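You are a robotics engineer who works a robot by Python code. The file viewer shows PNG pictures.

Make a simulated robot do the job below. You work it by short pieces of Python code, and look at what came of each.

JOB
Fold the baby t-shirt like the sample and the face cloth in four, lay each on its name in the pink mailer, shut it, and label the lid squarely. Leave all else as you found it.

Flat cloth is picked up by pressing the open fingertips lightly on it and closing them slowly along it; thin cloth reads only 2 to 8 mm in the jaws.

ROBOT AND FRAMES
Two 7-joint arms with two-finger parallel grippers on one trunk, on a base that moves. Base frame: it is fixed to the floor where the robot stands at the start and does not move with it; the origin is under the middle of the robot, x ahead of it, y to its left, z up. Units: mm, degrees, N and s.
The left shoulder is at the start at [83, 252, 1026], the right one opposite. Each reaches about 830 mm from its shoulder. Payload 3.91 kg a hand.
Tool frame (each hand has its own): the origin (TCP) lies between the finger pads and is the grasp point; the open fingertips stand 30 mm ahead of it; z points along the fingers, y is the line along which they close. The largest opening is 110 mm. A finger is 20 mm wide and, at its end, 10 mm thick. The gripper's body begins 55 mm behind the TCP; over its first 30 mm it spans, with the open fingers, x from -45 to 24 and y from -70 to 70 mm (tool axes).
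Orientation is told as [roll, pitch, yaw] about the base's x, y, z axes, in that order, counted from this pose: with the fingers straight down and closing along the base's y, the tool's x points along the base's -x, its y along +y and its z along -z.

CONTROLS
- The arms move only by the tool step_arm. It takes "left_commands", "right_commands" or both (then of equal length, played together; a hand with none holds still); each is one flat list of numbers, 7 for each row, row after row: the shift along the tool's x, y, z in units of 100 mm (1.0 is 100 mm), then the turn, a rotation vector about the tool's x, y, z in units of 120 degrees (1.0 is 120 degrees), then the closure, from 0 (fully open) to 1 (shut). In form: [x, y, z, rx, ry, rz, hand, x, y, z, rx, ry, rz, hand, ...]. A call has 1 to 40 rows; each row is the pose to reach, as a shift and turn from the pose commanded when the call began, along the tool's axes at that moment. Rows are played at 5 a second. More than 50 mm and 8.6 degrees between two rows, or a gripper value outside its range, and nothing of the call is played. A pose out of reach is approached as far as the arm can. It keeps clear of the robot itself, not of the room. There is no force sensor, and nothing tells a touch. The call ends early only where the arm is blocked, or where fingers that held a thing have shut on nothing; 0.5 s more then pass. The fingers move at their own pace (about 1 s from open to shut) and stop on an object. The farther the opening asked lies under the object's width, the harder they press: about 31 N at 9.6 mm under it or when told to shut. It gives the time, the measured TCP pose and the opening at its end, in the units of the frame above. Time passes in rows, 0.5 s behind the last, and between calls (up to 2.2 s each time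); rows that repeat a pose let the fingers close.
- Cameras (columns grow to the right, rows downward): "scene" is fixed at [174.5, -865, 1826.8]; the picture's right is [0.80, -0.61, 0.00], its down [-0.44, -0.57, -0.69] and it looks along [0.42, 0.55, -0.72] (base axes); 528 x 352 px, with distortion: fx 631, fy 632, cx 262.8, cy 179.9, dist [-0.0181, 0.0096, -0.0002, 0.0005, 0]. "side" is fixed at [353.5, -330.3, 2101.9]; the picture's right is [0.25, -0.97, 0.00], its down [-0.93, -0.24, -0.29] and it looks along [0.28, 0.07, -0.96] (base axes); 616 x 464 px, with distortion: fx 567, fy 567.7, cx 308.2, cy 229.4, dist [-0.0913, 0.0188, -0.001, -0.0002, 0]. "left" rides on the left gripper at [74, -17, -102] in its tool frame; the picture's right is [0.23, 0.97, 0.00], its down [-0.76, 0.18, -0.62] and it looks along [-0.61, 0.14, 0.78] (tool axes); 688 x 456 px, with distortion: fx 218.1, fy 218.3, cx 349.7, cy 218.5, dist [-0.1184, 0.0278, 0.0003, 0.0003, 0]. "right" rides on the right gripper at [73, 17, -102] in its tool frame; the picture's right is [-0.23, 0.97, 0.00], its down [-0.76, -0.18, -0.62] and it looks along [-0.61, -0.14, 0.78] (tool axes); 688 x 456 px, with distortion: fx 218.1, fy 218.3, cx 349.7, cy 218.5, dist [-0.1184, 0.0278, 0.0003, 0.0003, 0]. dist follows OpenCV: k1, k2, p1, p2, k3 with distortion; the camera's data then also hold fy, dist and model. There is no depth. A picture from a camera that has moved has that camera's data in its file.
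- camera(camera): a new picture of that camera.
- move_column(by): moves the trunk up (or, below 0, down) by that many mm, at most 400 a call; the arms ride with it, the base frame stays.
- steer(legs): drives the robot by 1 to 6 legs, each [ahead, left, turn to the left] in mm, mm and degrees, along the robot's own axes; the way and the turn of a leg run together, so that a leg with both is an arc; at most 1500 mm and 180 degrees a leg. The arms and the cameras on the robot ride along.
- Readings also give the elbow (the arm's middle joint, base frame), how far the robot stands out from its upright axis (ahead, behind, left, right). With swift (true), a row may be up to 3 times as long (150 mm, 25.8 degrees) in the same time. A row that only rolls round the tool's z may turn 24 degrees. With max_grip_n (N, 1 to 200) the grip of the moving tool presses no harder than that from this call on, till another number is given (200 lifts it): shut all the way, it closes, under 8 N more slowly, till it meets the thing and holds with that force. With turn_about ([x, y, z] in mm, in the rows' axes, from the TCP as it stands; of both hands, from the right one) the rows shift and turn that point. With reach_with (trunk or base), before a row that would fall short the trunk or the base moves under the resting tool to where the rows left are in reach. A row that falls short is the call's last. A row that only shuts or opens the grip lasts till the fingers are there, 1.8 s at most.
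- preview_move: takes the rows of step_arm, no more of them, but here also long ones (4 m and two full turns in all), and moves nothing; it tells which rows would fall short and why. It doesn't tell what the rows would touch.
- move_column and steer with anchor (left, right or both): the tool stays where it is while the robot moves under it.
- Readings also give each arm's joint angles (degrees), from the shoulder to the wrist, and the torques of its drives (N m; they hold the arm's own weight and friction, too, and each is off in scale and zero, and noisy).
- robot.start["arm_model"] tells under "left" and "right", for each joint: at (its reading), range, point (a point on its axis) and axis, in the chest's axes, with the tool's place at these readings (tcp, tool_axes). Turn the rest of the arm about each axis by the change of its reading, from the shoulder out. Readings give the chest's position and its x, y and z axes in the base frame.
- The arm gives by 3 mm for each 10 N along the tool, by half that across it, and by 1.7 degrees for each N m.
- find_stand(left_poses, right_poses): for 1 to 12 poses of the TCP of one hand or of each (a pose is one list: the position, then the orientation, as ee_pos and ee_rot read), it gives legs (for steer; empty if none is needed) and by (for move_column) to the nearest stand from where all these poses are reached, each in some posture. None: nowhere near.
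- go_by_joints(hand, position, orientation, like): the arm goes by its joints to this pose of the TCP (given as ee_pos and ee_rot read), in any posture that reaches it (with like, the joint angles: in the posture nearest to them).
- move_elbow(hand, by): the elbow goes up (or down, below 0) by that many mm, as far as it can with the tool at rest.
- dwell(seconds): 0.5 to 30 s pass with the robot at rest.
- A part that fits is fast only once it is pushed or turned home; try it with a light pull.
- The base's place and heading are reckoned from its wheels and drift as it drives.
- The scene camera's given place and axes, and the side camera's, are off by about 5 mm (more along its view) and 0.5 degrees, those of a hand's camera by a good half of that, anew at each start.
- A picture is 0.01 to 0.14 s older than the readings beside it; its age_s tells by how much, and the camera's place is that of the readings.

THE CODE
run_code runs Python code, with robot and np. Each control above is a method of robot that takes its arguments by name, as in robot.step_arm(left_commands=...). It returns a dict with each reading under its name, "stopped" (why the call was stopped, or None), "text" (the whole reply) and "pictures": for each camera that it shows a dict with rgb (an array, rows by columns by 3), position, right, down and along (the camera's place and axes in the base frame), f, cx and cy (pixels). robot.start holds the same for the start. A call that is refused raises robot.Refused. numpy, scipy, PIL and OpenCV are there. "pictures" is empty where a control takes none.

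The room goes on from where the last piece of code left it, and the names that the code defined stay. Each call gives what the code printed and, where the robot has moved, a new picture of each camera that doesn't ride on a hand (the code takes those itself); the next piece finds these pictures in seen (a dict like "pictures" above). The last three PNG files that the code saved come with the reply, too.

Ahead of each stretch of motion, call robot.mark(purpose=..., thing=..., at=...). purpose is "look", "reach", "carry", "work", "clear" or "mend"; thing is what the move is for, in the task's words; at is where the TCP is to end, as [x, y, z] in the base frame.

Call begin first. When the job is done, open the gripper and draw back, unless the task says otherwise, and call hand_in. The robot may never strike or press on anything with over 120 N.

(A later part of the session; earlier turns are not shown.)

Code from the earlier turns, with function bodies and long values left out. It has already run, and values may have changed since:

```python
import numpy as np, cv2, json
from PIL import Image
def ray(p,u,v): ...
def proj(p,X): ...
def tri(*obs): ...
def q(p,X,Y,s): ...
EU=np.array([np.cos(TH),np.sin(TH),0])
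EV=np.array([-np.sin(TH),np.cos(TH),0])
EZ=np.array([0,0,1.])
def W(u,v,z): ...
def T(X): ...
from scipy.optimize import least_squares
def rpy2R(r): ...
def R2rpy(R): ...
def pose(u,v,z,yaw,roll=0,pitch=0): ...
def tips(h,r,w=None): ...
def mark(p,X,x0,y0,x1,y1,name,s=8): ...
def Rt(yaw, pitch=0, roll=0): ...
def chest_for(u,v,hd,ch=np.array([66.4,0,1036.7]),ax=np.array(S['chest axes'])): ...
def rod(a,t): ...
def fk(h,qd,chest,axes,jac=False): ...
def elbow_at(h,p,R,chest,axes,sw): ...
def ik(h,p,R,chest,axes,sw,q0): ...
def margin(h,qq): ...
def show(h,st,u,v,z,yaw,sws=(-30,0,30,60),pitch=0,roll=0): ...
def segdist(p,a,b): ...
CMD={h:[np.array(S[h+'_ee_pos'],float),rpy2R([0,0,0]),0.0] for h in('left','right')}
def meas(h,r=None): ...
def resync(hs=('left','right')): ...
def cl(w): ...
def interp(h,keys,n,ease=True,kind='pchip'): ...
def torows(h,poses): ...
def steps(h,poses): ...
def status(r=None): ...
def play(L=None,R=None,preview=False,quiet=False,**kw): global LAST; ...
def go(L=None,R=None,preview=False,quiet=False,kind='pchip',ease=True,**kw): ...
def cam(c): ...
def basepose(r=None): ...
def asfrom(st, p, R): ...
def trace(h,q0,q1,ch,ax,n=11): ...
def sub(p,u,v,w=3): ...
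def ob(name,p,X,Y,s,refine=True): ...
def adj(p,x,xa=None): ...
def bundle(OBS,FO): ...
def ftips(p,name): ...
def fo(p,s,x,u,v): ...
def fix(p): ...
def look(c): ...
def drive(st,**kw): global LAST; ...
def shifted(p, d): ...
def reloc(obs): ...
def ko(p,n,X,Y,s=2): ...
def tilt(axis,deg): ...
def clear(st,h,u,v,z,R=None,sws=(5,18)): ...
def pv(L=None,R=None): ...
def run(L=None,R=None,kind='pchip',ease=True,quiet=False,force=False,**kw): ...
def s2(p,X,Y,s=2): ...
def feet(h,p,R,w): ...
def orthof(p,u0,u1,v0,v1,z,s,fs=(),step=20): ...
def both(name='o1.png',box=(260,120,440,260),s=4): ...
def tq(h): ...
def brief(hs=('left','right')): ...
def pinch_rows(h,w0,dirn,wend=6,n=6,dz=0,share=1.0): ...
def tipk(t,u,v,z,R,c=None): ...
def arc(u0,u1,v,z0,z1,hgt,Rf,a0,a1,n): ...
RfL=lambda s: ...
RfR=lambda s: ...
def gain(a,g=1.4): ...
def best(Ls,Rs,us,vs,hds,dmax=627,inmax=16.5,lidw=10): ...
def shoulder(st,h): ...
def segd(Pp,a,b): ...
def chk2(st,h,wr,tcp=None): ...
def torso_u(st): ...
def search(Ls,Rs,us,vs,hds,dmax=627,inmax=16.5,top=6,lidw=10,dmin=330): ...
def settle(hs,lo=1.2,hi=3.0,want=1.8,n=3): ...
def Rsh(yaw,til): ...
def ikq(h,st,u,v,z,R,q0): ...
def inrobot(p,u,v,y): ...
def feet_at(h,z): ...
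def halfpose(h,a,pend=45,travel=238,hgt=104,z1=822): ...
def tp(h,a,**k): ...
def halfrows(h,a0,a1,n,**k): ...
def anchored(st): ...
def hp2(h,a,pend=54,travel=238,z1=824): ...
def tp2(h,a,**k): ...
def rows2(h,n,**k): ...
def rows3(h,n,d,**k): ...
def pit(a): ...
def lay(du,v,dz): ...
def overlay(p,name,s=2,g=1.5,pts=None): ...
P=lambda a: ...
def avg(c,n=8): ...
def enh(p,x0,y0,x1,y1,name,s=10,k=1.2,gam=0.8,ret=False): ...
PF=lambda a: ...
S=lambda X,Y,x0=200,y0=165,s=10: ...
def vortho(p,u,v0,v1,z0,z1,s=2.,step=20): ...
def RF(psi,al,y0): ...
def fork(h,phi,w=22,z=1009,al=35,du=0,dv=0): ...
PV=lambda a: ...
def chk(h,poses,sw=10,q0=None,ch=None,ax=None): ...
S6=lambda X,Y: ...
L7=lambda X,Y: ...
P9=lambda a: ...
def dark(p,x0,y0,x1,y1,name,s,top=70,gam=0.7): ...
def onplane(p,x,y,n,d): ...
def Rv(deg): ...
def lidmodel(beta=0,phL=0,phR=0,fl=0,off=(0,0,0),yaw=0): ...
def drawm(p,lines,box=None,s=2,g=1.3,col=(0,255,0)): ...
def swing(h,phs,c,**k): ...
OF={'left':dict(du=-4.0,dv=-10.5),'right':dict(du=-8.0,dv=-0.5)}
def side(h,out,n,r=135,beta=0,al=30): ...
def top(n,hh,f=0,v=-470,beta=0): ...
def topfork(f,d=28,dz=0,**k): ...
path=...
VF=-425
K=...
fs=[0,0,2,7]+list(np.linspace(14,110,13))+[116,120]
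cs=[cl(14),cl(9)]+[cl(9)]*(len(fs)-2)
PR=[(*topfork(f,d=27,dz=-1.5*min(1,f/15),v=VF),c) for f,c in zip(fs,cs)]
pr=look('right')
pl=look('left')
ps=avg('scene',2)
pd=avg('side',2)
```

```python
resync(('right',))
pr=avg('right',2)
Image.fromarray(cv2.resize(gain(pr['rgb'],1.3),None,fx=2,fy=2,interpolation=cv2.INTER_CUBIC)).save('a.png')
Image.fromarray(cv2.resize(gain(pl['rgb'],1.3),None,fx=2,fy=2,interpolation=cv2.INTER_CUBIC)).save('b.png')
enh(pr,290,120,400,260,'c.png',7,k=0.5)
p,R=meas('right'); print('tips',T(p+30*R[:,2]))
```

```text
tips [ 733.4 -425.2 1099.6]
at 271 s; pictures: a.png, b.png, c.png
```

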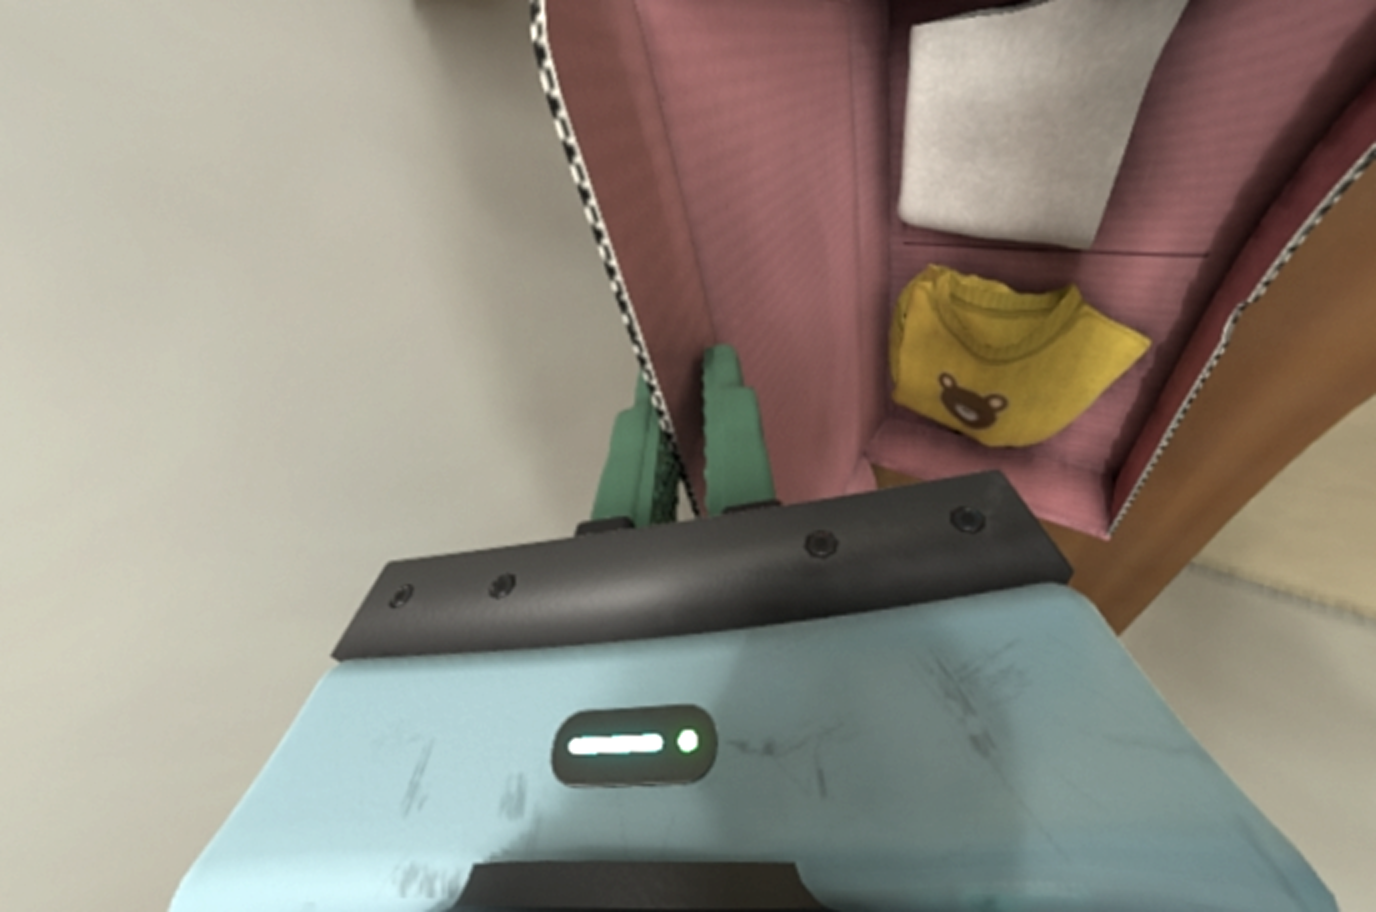

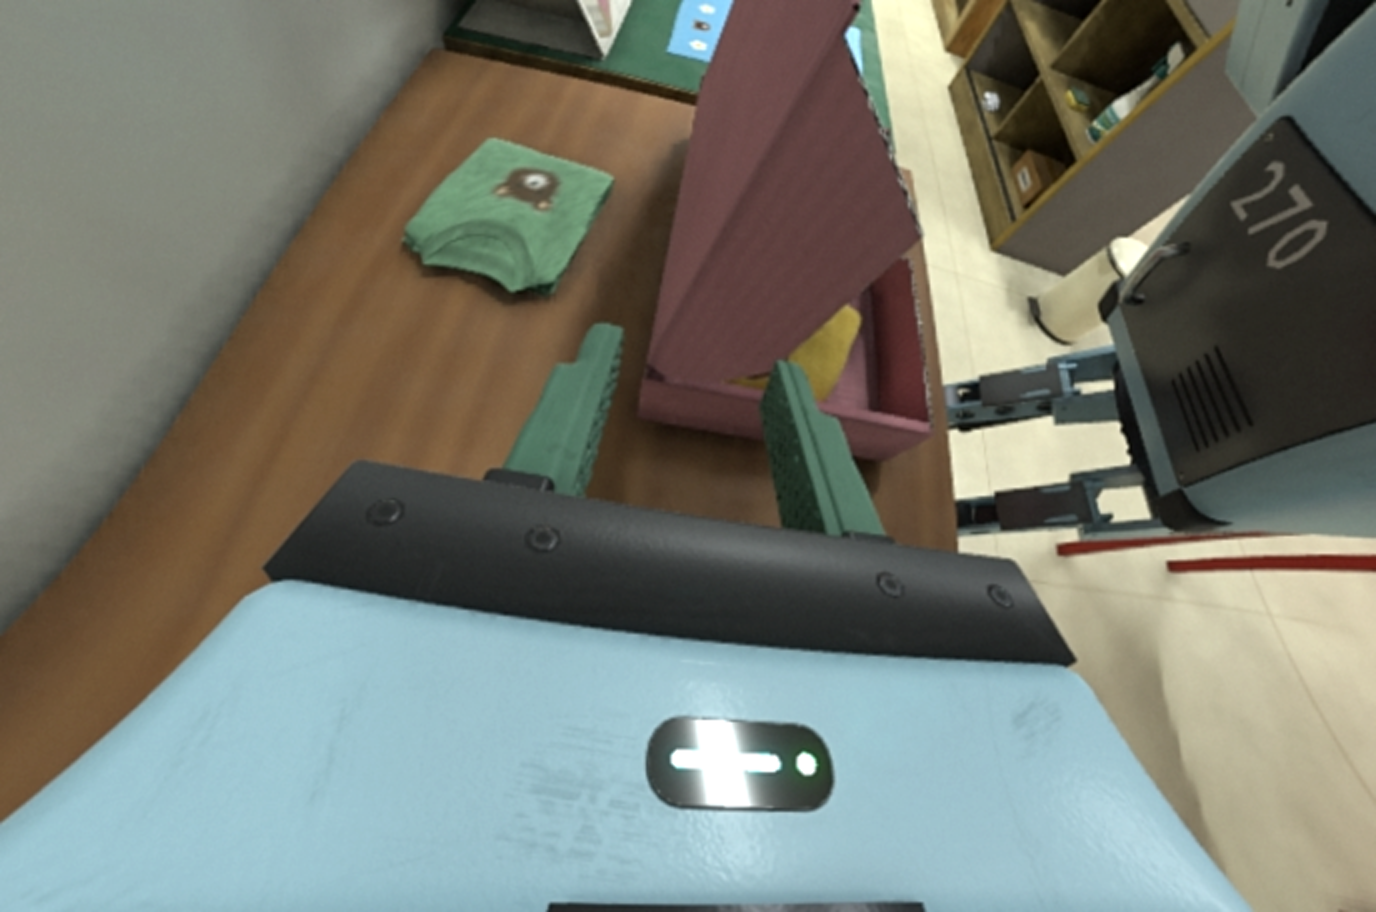

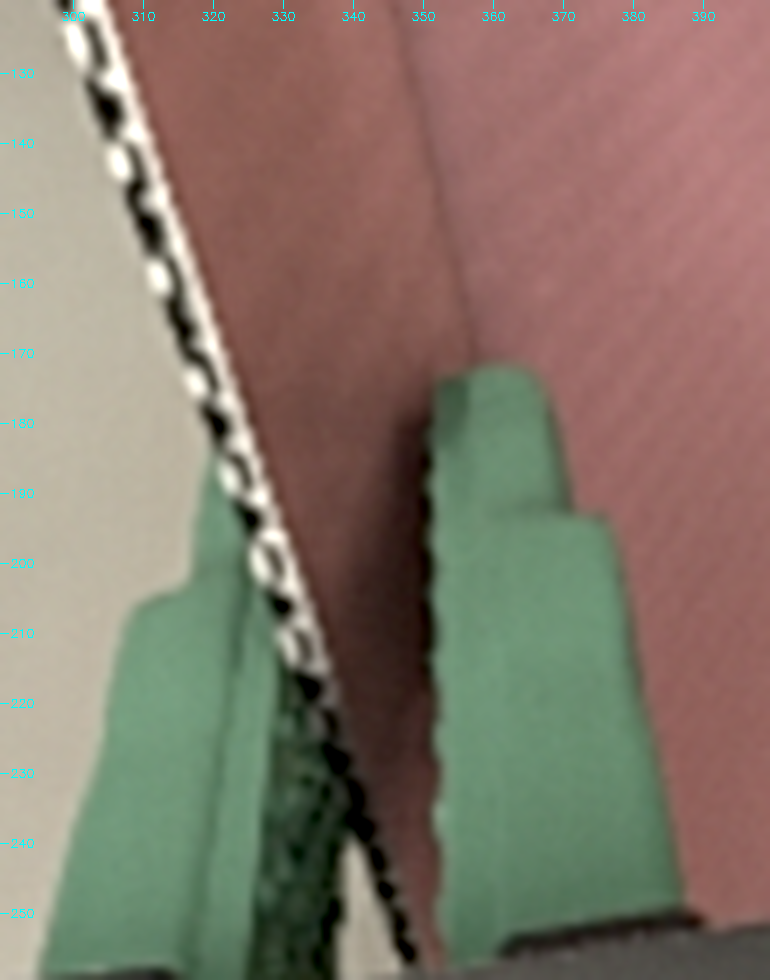

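```python
def mpts(x):
    du,dv,yaw,beta,phL,phR,fl,tip=x
    L=lidmodel(beta,phL,phR,fl)
    d={'hingeL':L[0][0],'foldL':L[0][1],'foldR':L[0][2],'hingeR':L[0][3],'tipL':L[1][5],'tipR':L[2][5],'kneeL':L[1][4],'kneeR':L[2][4],'edgeL':L[3][3],'edgeR':L[3][4],
       'FL':L[4][0],'NL':L[4][1],'NR':L[4][2],'FR':L[4][3],'FLb':L[5][1],'NLb':L[5][2],'FRb':L[6][1],'NRb':L[6][2],'line':W(747.7,-366.7,801),'notch':W(544,-354.5,862),'inFL':W(760.5,-173.5,801)}
    return {k:place(v,x) for k,v in d.items()}
def place(P,x):
    du,dv,yaw,beta,phL,phR,fl,tip=x; c=W(652,-354,0); e=W(542.5,0,798)
    P=(np.array(P)-e)@tilt(EV,-tip).T+e
    return (P-c)@tilt(EZ,yaw).T+c+W(du,dv,0)
CO={'scene':np.zeros(3),'side':np.zeros(3),'left':W(1,-10,0),'right':W(-3,0.5,0)}
def mlines(x,cam): return [place(l,x)+CO[cam] for l in lidmodel(*x[3:7])]
def fit(obs,x0,free,lines=()):
    x0=np.array(x0,float)
    def f(y):
        x=x0.copy(); x[free]=y; m=mpts(x); r=[]
        for n,p,a,b in obs:
            X=m[n]+CO[p['name']]; sc_=np.linalg.norm(X-p['position'])/p['f']; r+=list((proj(p,X)[0]-(a,b))*sc_/(1.5+sc_))
        for (n1,n2),p,a,b in lines:
            o,d=ray(p,a,b); A,B=m[n1]+CO[p['name']],m[n2]+CO[p['name']]; nn=np.cross(d,B-A); r.append((A-o)@nn/np.linalg.norm(nn)/2.5)
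        return np.array(r)
    s=least_squares(f,x0[free]); x=x0.copy(); x[free]=s.x; print('du dv yaw beta phL phR flap tip',x.round(1),'res',s.fun.round(1)); return x
obs=[('FLb',*q(pl,640,415,2)),('NL',*q(pl,932,428,2)),('foldL',*q(pl,857,6,2)),('tipL',*q(pl,920,237,2)),('foldL',pd,170+220/4,110+195/4),('foldR',pd,170+940/4,110+262/4),('tipL',pd,170+140/4,110+284/4),('NL',*q(pr,1110,537,2)),('line',*q(pr,905,243,2)),('notch',*q(pr,1228,322,2)),('notch',ps,180+212/3,40+640/3),('line',ps,180+426/3,40+532/3),('line',pd,170+594/4,110+368/4)]
lines=[(('edgeL','edgeR'),*q(pr,538,10,2)),(('edgeL','edgeR'),*q(pr,665,420,2)),(('edgeL','edgeR'),pd,170+400/4,110+222/4),(('foldL','foldR'),*q(pr,640,10,2)),(('foldL','foldR'),*q(pr,712,330,2))]
X=fit(obs,[10,0,0,10,48,48,15,0],[0,1,2,3,4,6,7],lines)
Image.fromarray(drawm(pr,mlines(X,'right'),None,2)).save('a.png'); Image.fromarray(drawm(ps,mlines(X,'scene'),(180,40,430,345),3)).save('b.png')
```

```text
du dv yaw beta phL phR flap tip [22.  -5.   0.7 11.  47.9 48.  17.6  0.4] res [-2.3  0.1 -1.1  0.7 -0.4  0.9 -0.1 -0.2 -0.3 -0.1  0.2 -0.5 -0.2  0.1
 -0.   1.1 -0.7  0.5  2.4 -1.   0.5 -1.3 -0.  -1.   0.2 -0.7 -0.7  0.3
  0.3 -0.2  0.5]
at 271 s; pictures: a.png, b.png
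```

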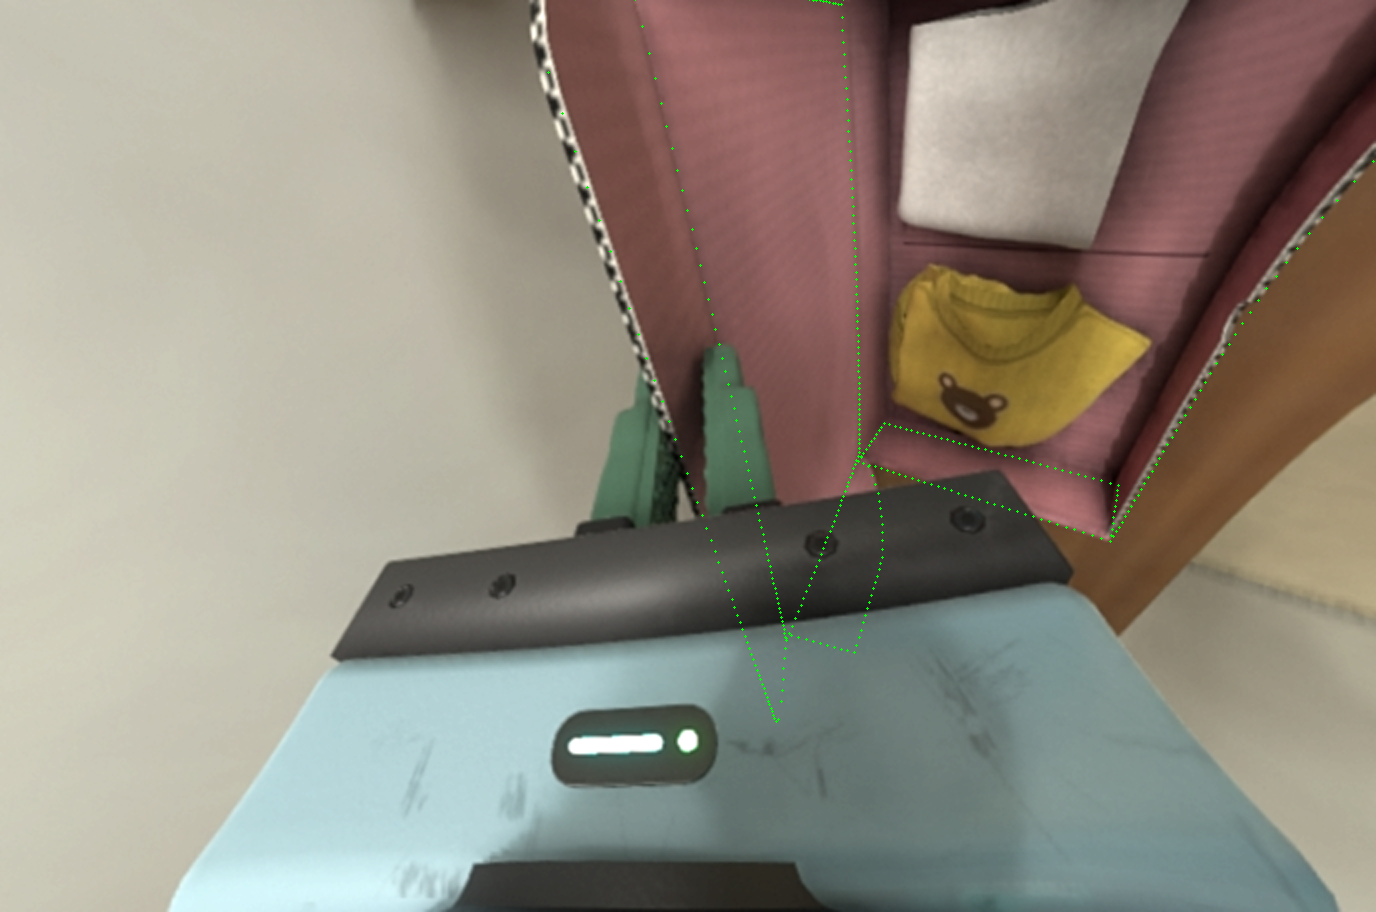

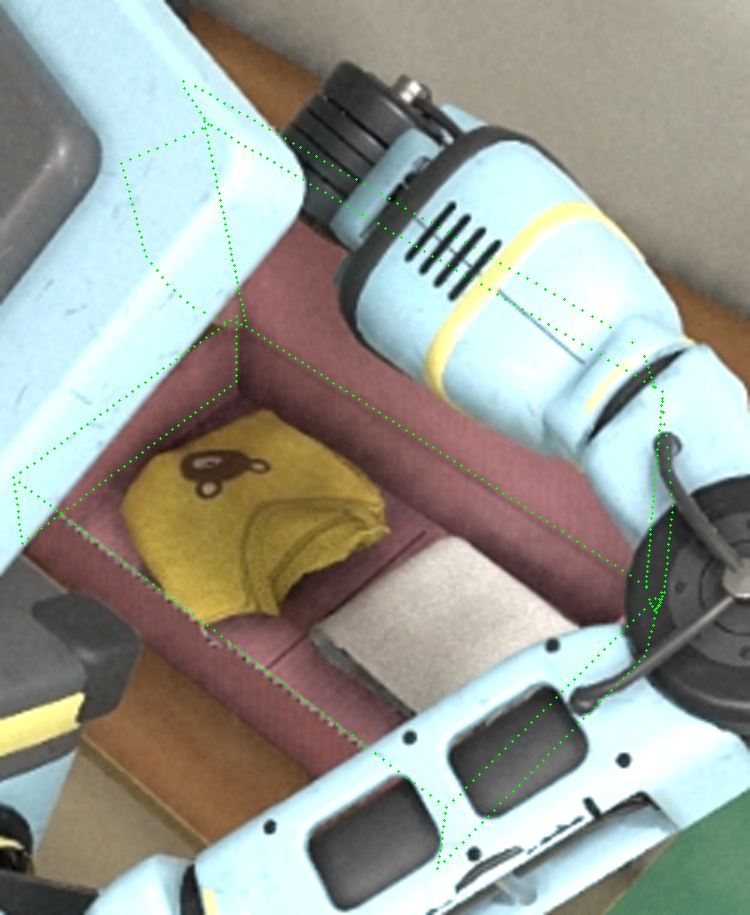

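```python
def flapfork(A,lag,s,beta=0,uh=781.,v=VF,lat=5.2):
    b=np.radians(beta); a=np.radians(A-lag); Ar=np.radians(A)
    E=np.array([uh-214*np.sin(b)-63*np.sin(a),865+214*np.cos(b)+63*np.cos(a)])
    t=E+np.array([np.sin(Ar),-np.cos(Ar)])*(39.8+s)+np.array([-np.cos(Ar),-np.sin(Ar)])*lat
    R=tilt(EV,-A)@Rt(90); return W(t[0],v,t[1])-30*R[:,2],R
robot.mark(purpose='work',thing='fold the front flap of the mailer lid in',at=[float(x) for x in flapfork(118,5,9)[0]])
c=cl(13.6); CMD['right'][2]=c
seq=[(41,12.4,2,11),(41,12.4,4,10.5),(42,12.4,4.5,8.5),(43,12.4,5,6),(45,12.4,5.5,3.5),(49,12.3,6.2,1.5),(55,12.2,7,0.3),(62,12,8,0),(68,11.5,8.7,0)]
PR=[(*flapfork(*s_),c) for s_ in seq]
play(R=PR,preview=True); play(R=PR)
pr=look('right'); pl=look('left'); ps=avg('scene',2); pd=avg('side',2)
X=np.array([22,-5,0.7,0,48,48,56,0.])
Image.fromarray(drawm(pr,mlines(X,'right'),(230,0,688,300),3)).save('a.png'); Image.fromarray(drawm(ps,mlines(X,'scene'),(180,40,430,345),3)).save('b.png'); Image.fromarray(drawm(pd,mlines(X,'side'),(170,90,460,290),4)).save('c.png')
```

```text
steps [(np.float64(8.9), np.float64(7.0))] every row is in reach
left T [ 761.4  -86.  1015.5] dev [-0.6 -1.   0.5] rotdev [-0.1 -0.  -0.1] w 49.7 elb [ 468.  161. 1072.] q [111.3, 51.1, -73.5, 73.5, -41.5, 76.1, -72.3] tq [15.83, 1.92, 7.35, 1.24, 0.84, -0.09, 0.01]
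right T [ 742.6 -424.8 1105.9] dev [-1.1  0.2  3.9] rotdev [ 0.1 -0.6  0. ] w 15.1 elb [ 508. -722. 1236.] q [148.3, 29.3, -106.7, 119.7, 40.6, -80.0, 10.5] tq [15.63, -0.47, 3.35, -0.89, 0.36, 0.47, 0.04]
t 273.6 base [214.6, -303.1, 8.6] out [650.0, 300.0, 570.0, 460.0] chest [266.5, -295.1, 1108.3] stopped None
at 274 s; pictures: scene, side, a.png, b.png, c.png
```

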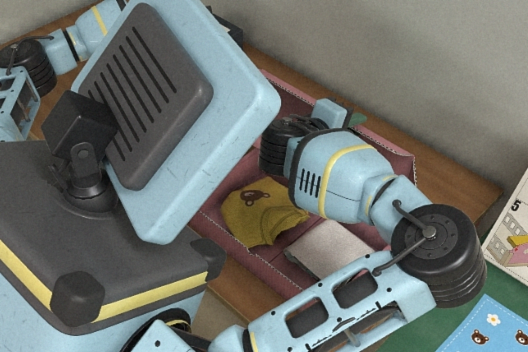

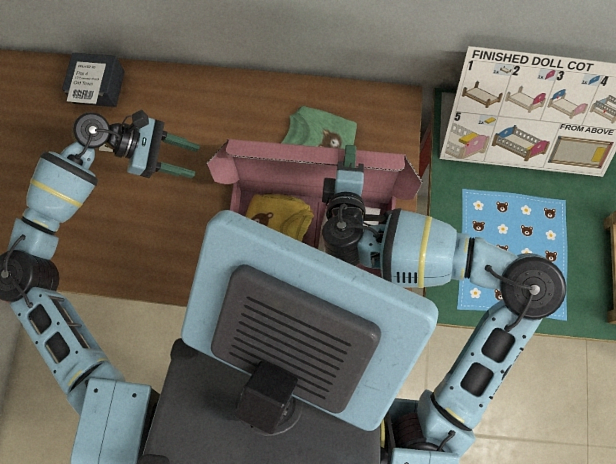

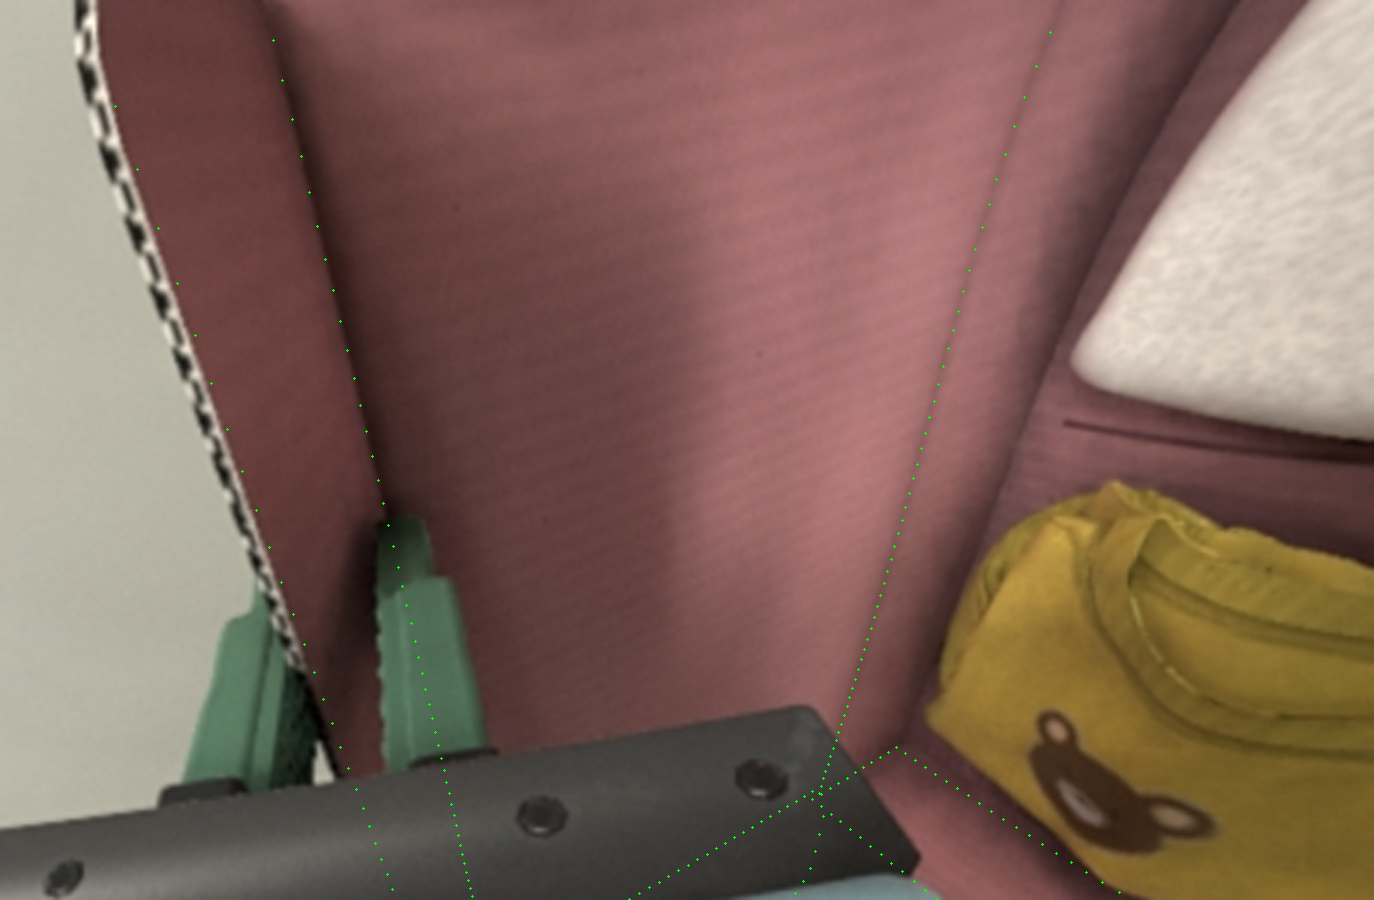

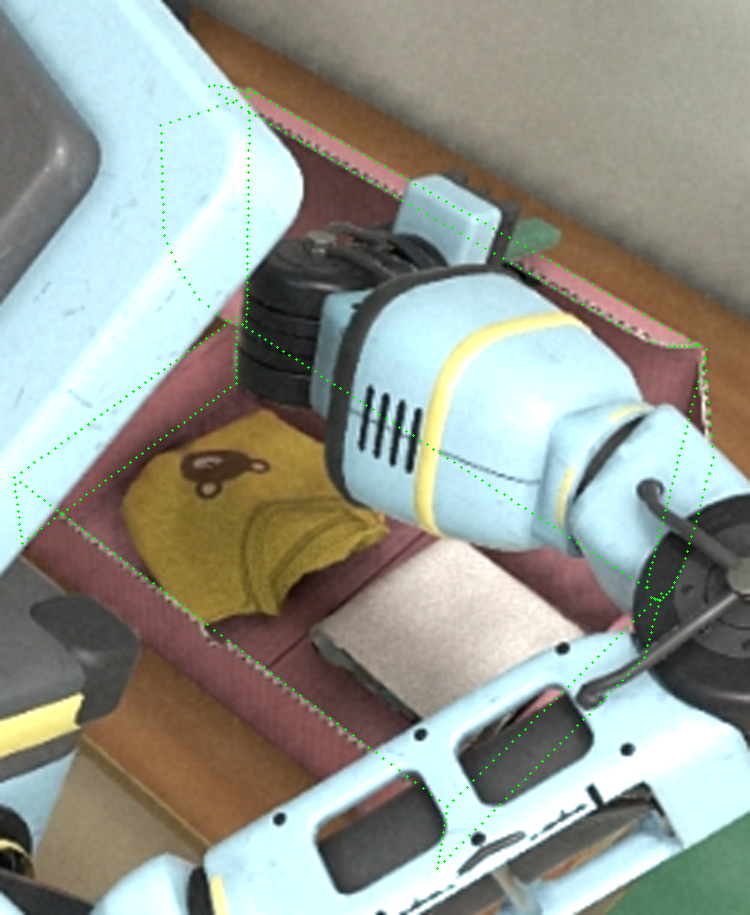

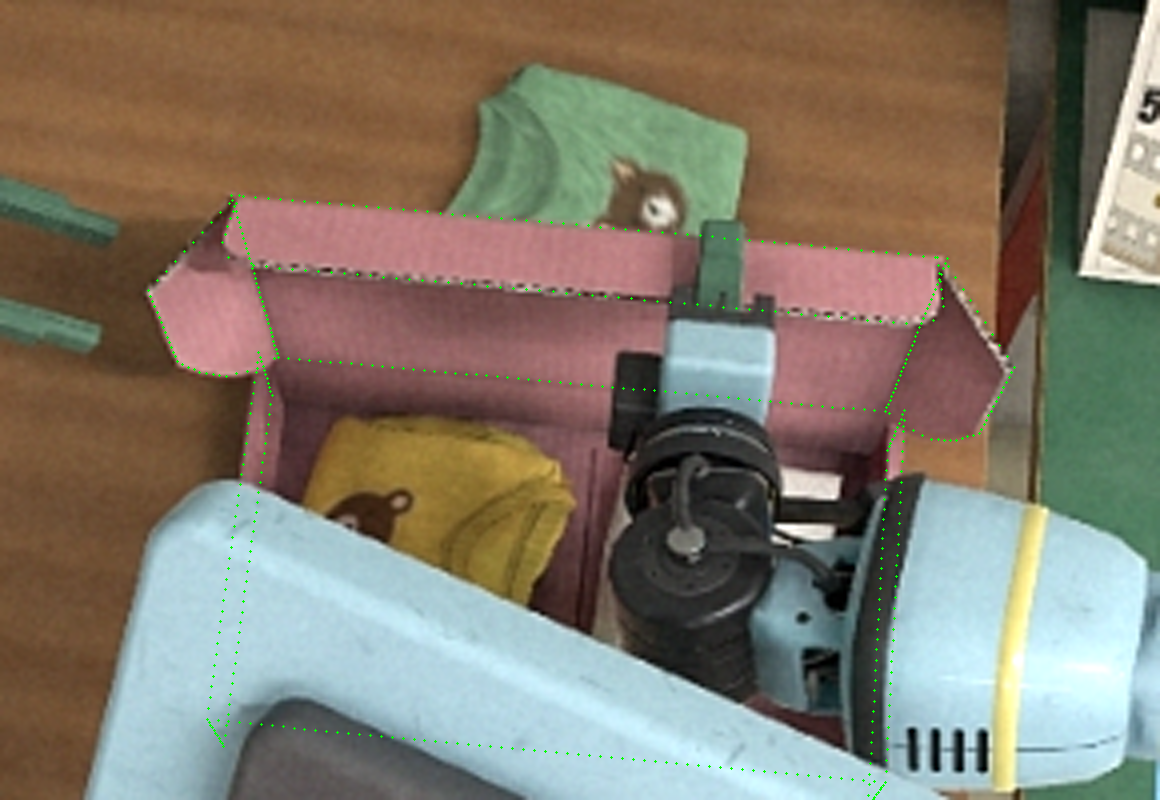

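```python
c=cl(15); CMD['right'][2]=c
seq=[(74,11,7,0),(81,9.5,5.5,0),(89,8,4.5,0),(97,7,4,0),(105,6.5,3.5,0),(113,6,3,0),(119,6,2.5,0),(122,6,2.5,0)]
PR=[(*flapfork(*s_,lat=6),c) for s_ in seq]
play(R=PR,preview=True); play(R=PR)
pr=look('right'); pl=look('left'); ps=avg('scene',2); pd=avg('side',2)
X=np.array([22,-5,0.7,0,48,48,116,0.])
Image.fromarray(drawm(pr,mlines(X,'right'),(230,0,688,300),3)).save('a.png'); Image.fromarray(drawm(ps,mlines(X,'scene'),(180,40,430,345),3)).save('b.png'); Image.fromarray(drawm(pd,mlines(X,'side'),(170,90,460,290),4)).save('c.png')
```

```text
steps [(np.float64(8.4), np.float64(8.0))] every row is in reach
left T [ 761.6  -85.8 1015.5] dev [-0.4 -0.8  0.5] rotdev [-0.1 -0.  -0.1] w 49.7 elb [ 468.  160. 1071.] q [110.9, 51.0, -72.8, 73.5, -41.9, 76.3, -72.1] tq [15.58, 2.3, 7.35, 1.31, 0.85, -0.08, -0.01]
right T [ 737.5 -424.7 1054.3] dev [-0.5  0.3  1.5] rotdev [ 0.1 -0.1  0.2] w 14.3 elb [ 555. -686. 1117.] q [126.3, 22.0, -124.2, 113.3, -35.0, -107.3, 27.0] tq [21.27, 0.68, 4.7, 0.21, -0.09, -0.34, 0.11]
t 275.8 base [214.6, -303.1, 8.6] out [650.0, 300.0, 570.0, 430.0] chest [266.9, -294.9, 1108.3] stopped None
at 276 s; pictures: scene, side, a.png, b.png, c.png
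```

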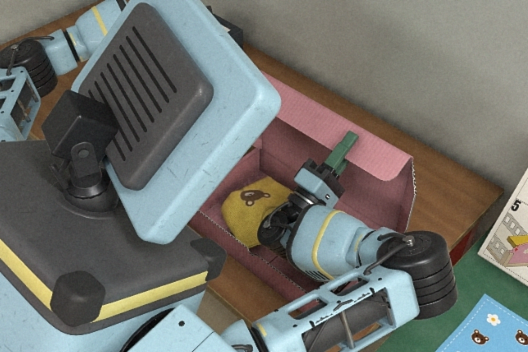

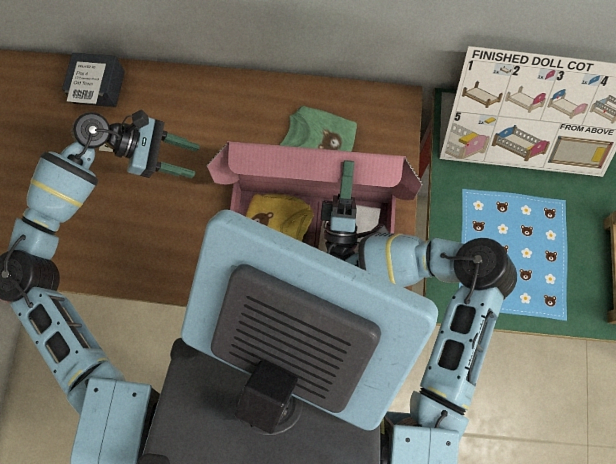

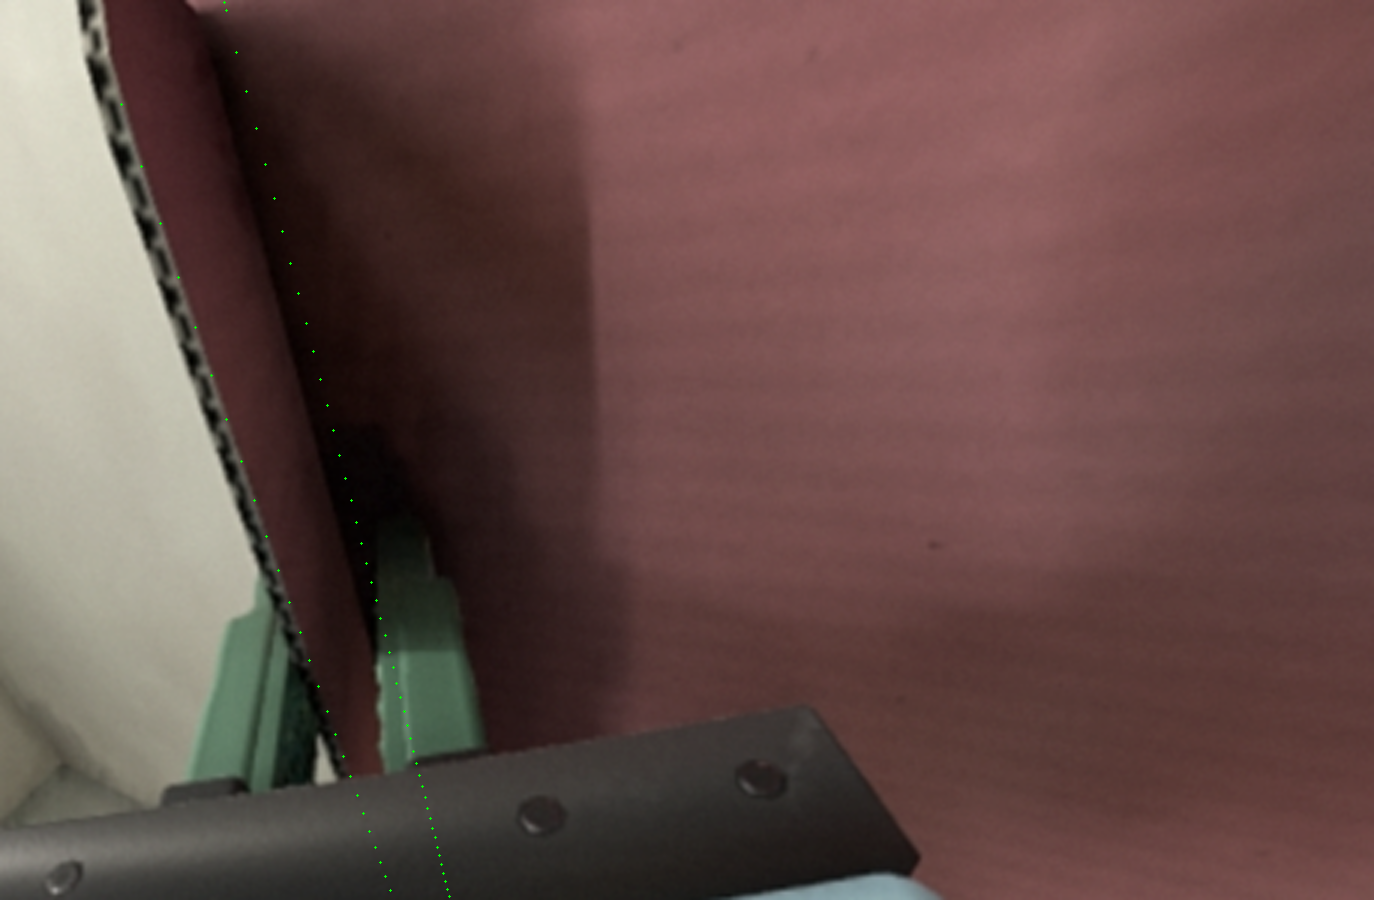

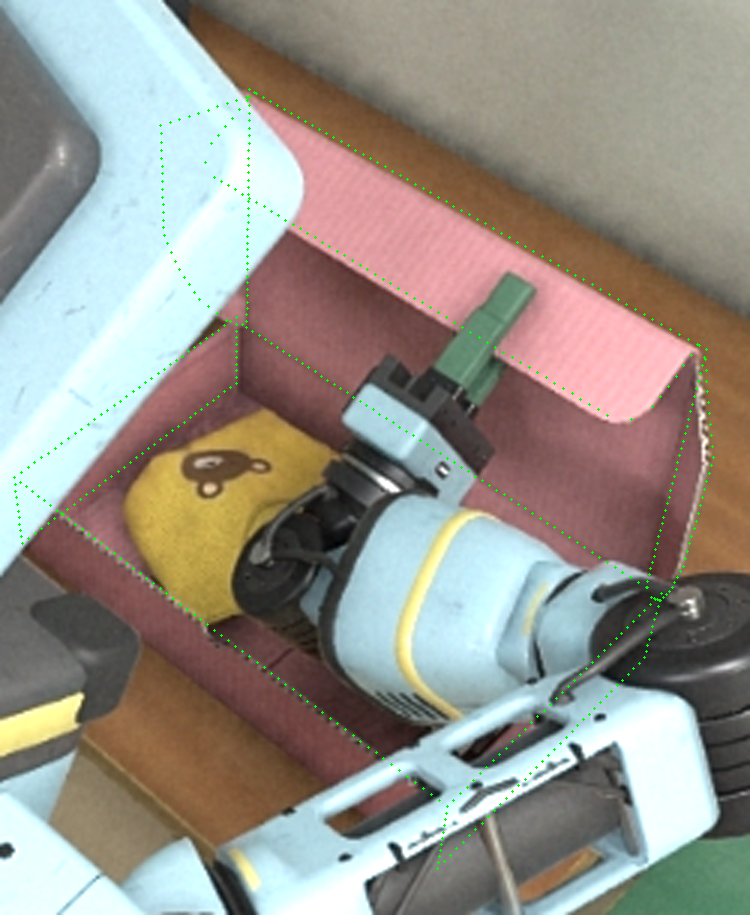

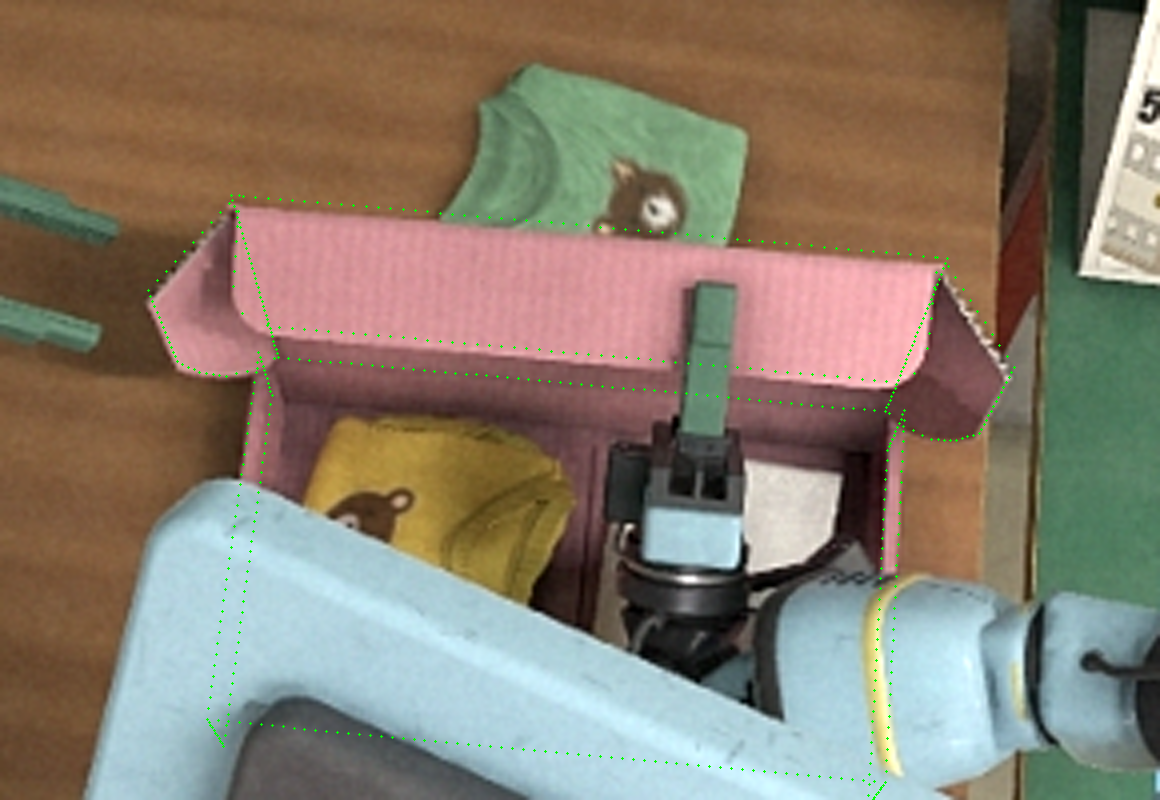

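```python
OF={'left':dict(du=23.0,dv=-15),'right':dict(du=19.0,dv=-4.5)}
robot.mark(purpose='reach',thing='front flap of the mailer lid',at=[float(x) for x in top(17,48,v=VF)[0]])
K=[(2,*flapfork(112,6,2.5,lat=6),c),(4,*flapfork(96,5,2,lat=5),c),(6,*flapfork(80,4,1,lat=4),c),(8,*flapfork(66,3,-4,lat=2),cl(22)),(11,*top(66,37,f=52,v=VF),cl(32)),(15,*top(50,58,f=24,v=VF),cl(48)),(19,*top(17,48,v=VF),cl(58))]
run(R=K)
pr=look('right'); pl=look('left'); ps=avg('scene',2); pd=avg('side',2)
X=np.array([22,-5,0.7,0,48,48,65,0.])
Image.fromarray(drawm(pr,mlines(X,'right'),(230,0,688,300),3)).save('a.png'); Image.fromarray(drawm(pl,mlines(X,'left'),(230,0,520,280),3)).save('b.png'); Image.fromarray(drawm(pd,mlines(X,'side'),(170,90,460,290),4)).save('c.png')
```

```text
left T [ 762.3  -86.  1014.9] dev [ 0.3 -1.  -0.1] rotdev [-0.1  0.  -0.1] w 49.7 elb [ 468.  160. 1071.] q [110.9, 51.0, -72.9, 73.5, -41.9, 76.3, -72.1] tq [15.62, 2.14, 7.39, 1.3, 0.87, -0.09, -0.02]
right T [ 764.4 -425.5 1156. ] dev [ 0.4 -0.5 -1. ] rotdev [-0.   0.  -0.1] w 56.4 elb [ 541. -608. 1234.] q [143.4, 9.1, -86.2, 50.9, 104.0, -110.1, -44.8] tq [28.35, 2.2, 4.82, -0.55, -0.08, 0.05, 0.05]
t 280.7 base [214.6, -303.1, 8.6] out [650.0, 300.0, 570.0, 350.0] chest [267.5, -295.1, 1108.7] stopped None
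at 281 s; pictures: scene, side, a.png, b.png, c.png
```

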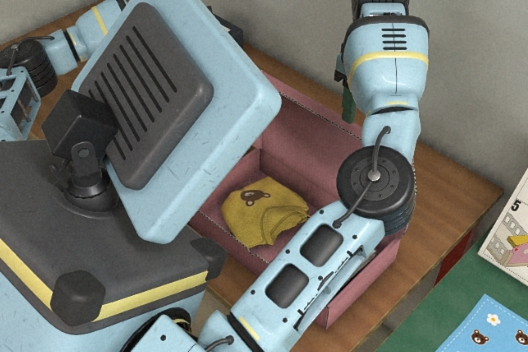

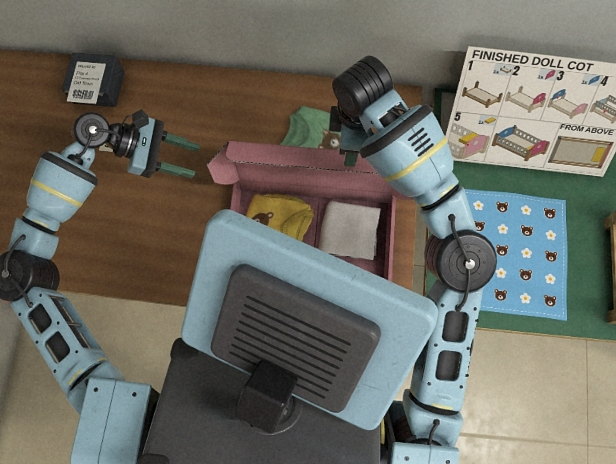

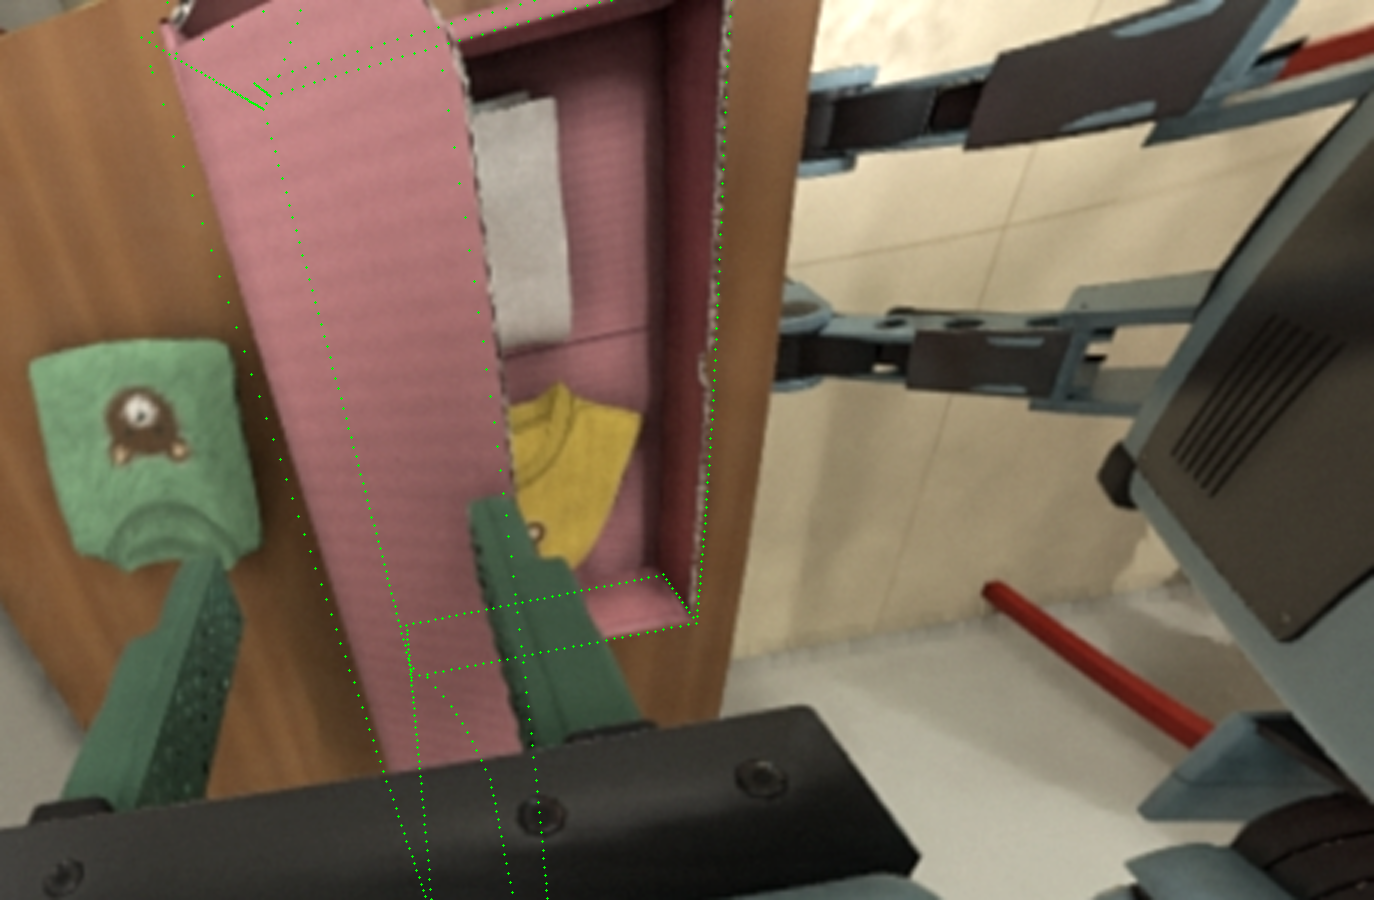

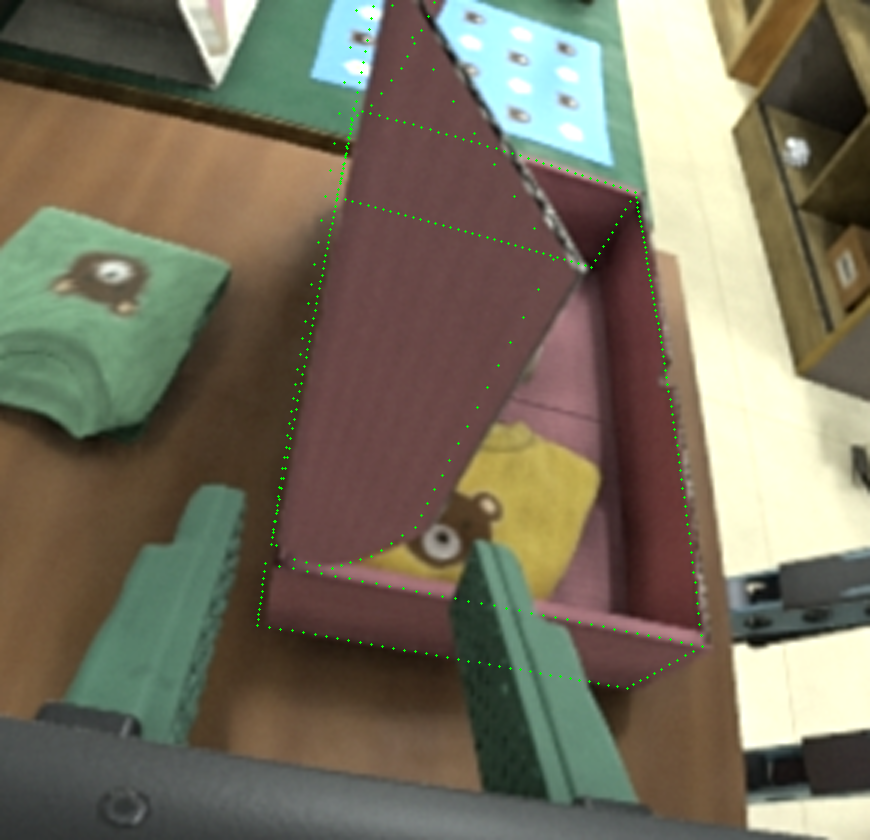

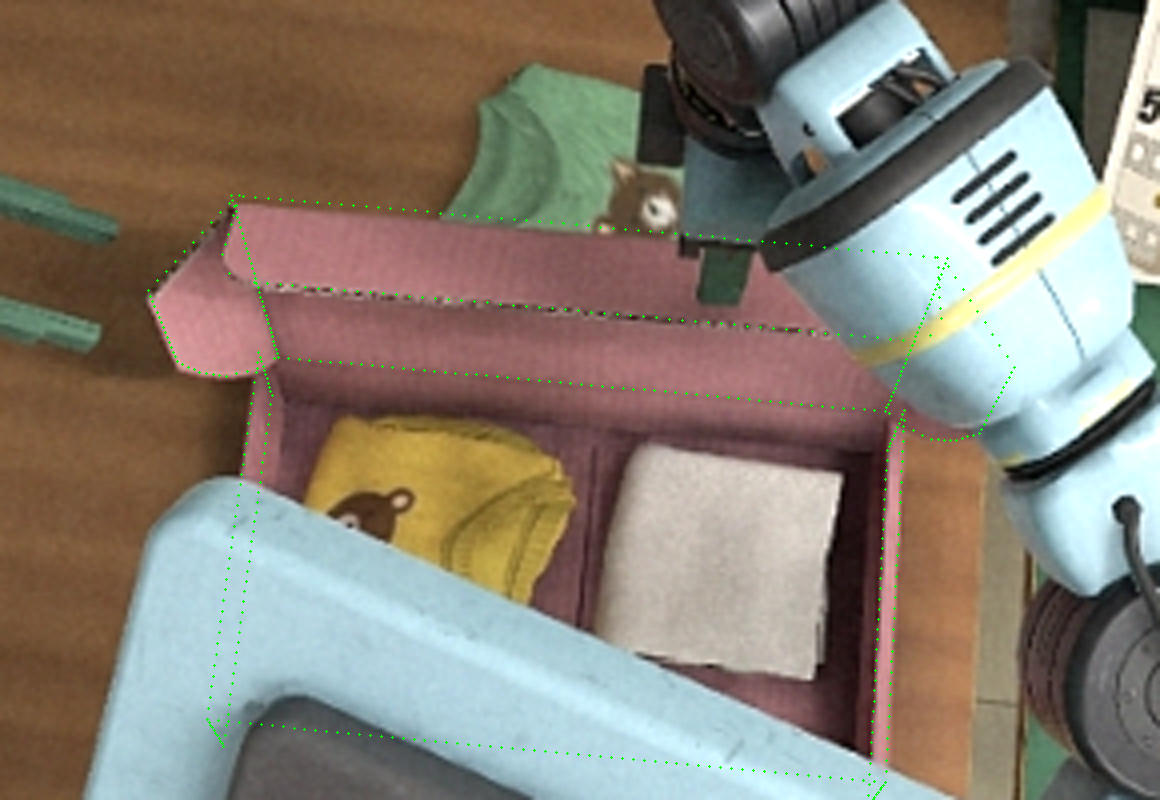

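```python
robot.mark(purpose='work',thing='over-fold the front flap so it stays in',at=[float(x) for x in top(11,-50,v=VF)[0]])
def ft(nF,hh,op): return (*top(nF-5-op/2,hh,v=VF),cl(op))
K=[(3,*ft(58.5,29,58)),(5,*ft(60.5,12,58)),(7,*ft(60,-5,58)),(9,*ft(57,-21,56)),(12,*ft(50,-38,49))]
run(R=K,quiet=True); brief(('right',))
pr=look('right'); pd=avg('side',2)
X=np.array([22,-5,0.7,0.5,48,48,135,0.])
Image.fromarray(drawm(pr,mlines(X,'right'),(230,0,560,300),3)).save('a.png'); Image.fromarray(drawm(pd,mlines(X,'side'),(170,90,460,290),4)).save('c.png')
```

```text
r cmd 1071.0 dev [-0.2 -0.1  2.4] tq [24.3  0.6  4.5 -0.4 -0.2  0.4] w 48.9
at 283 s; pictures: scene, side, a.png, c.png
```

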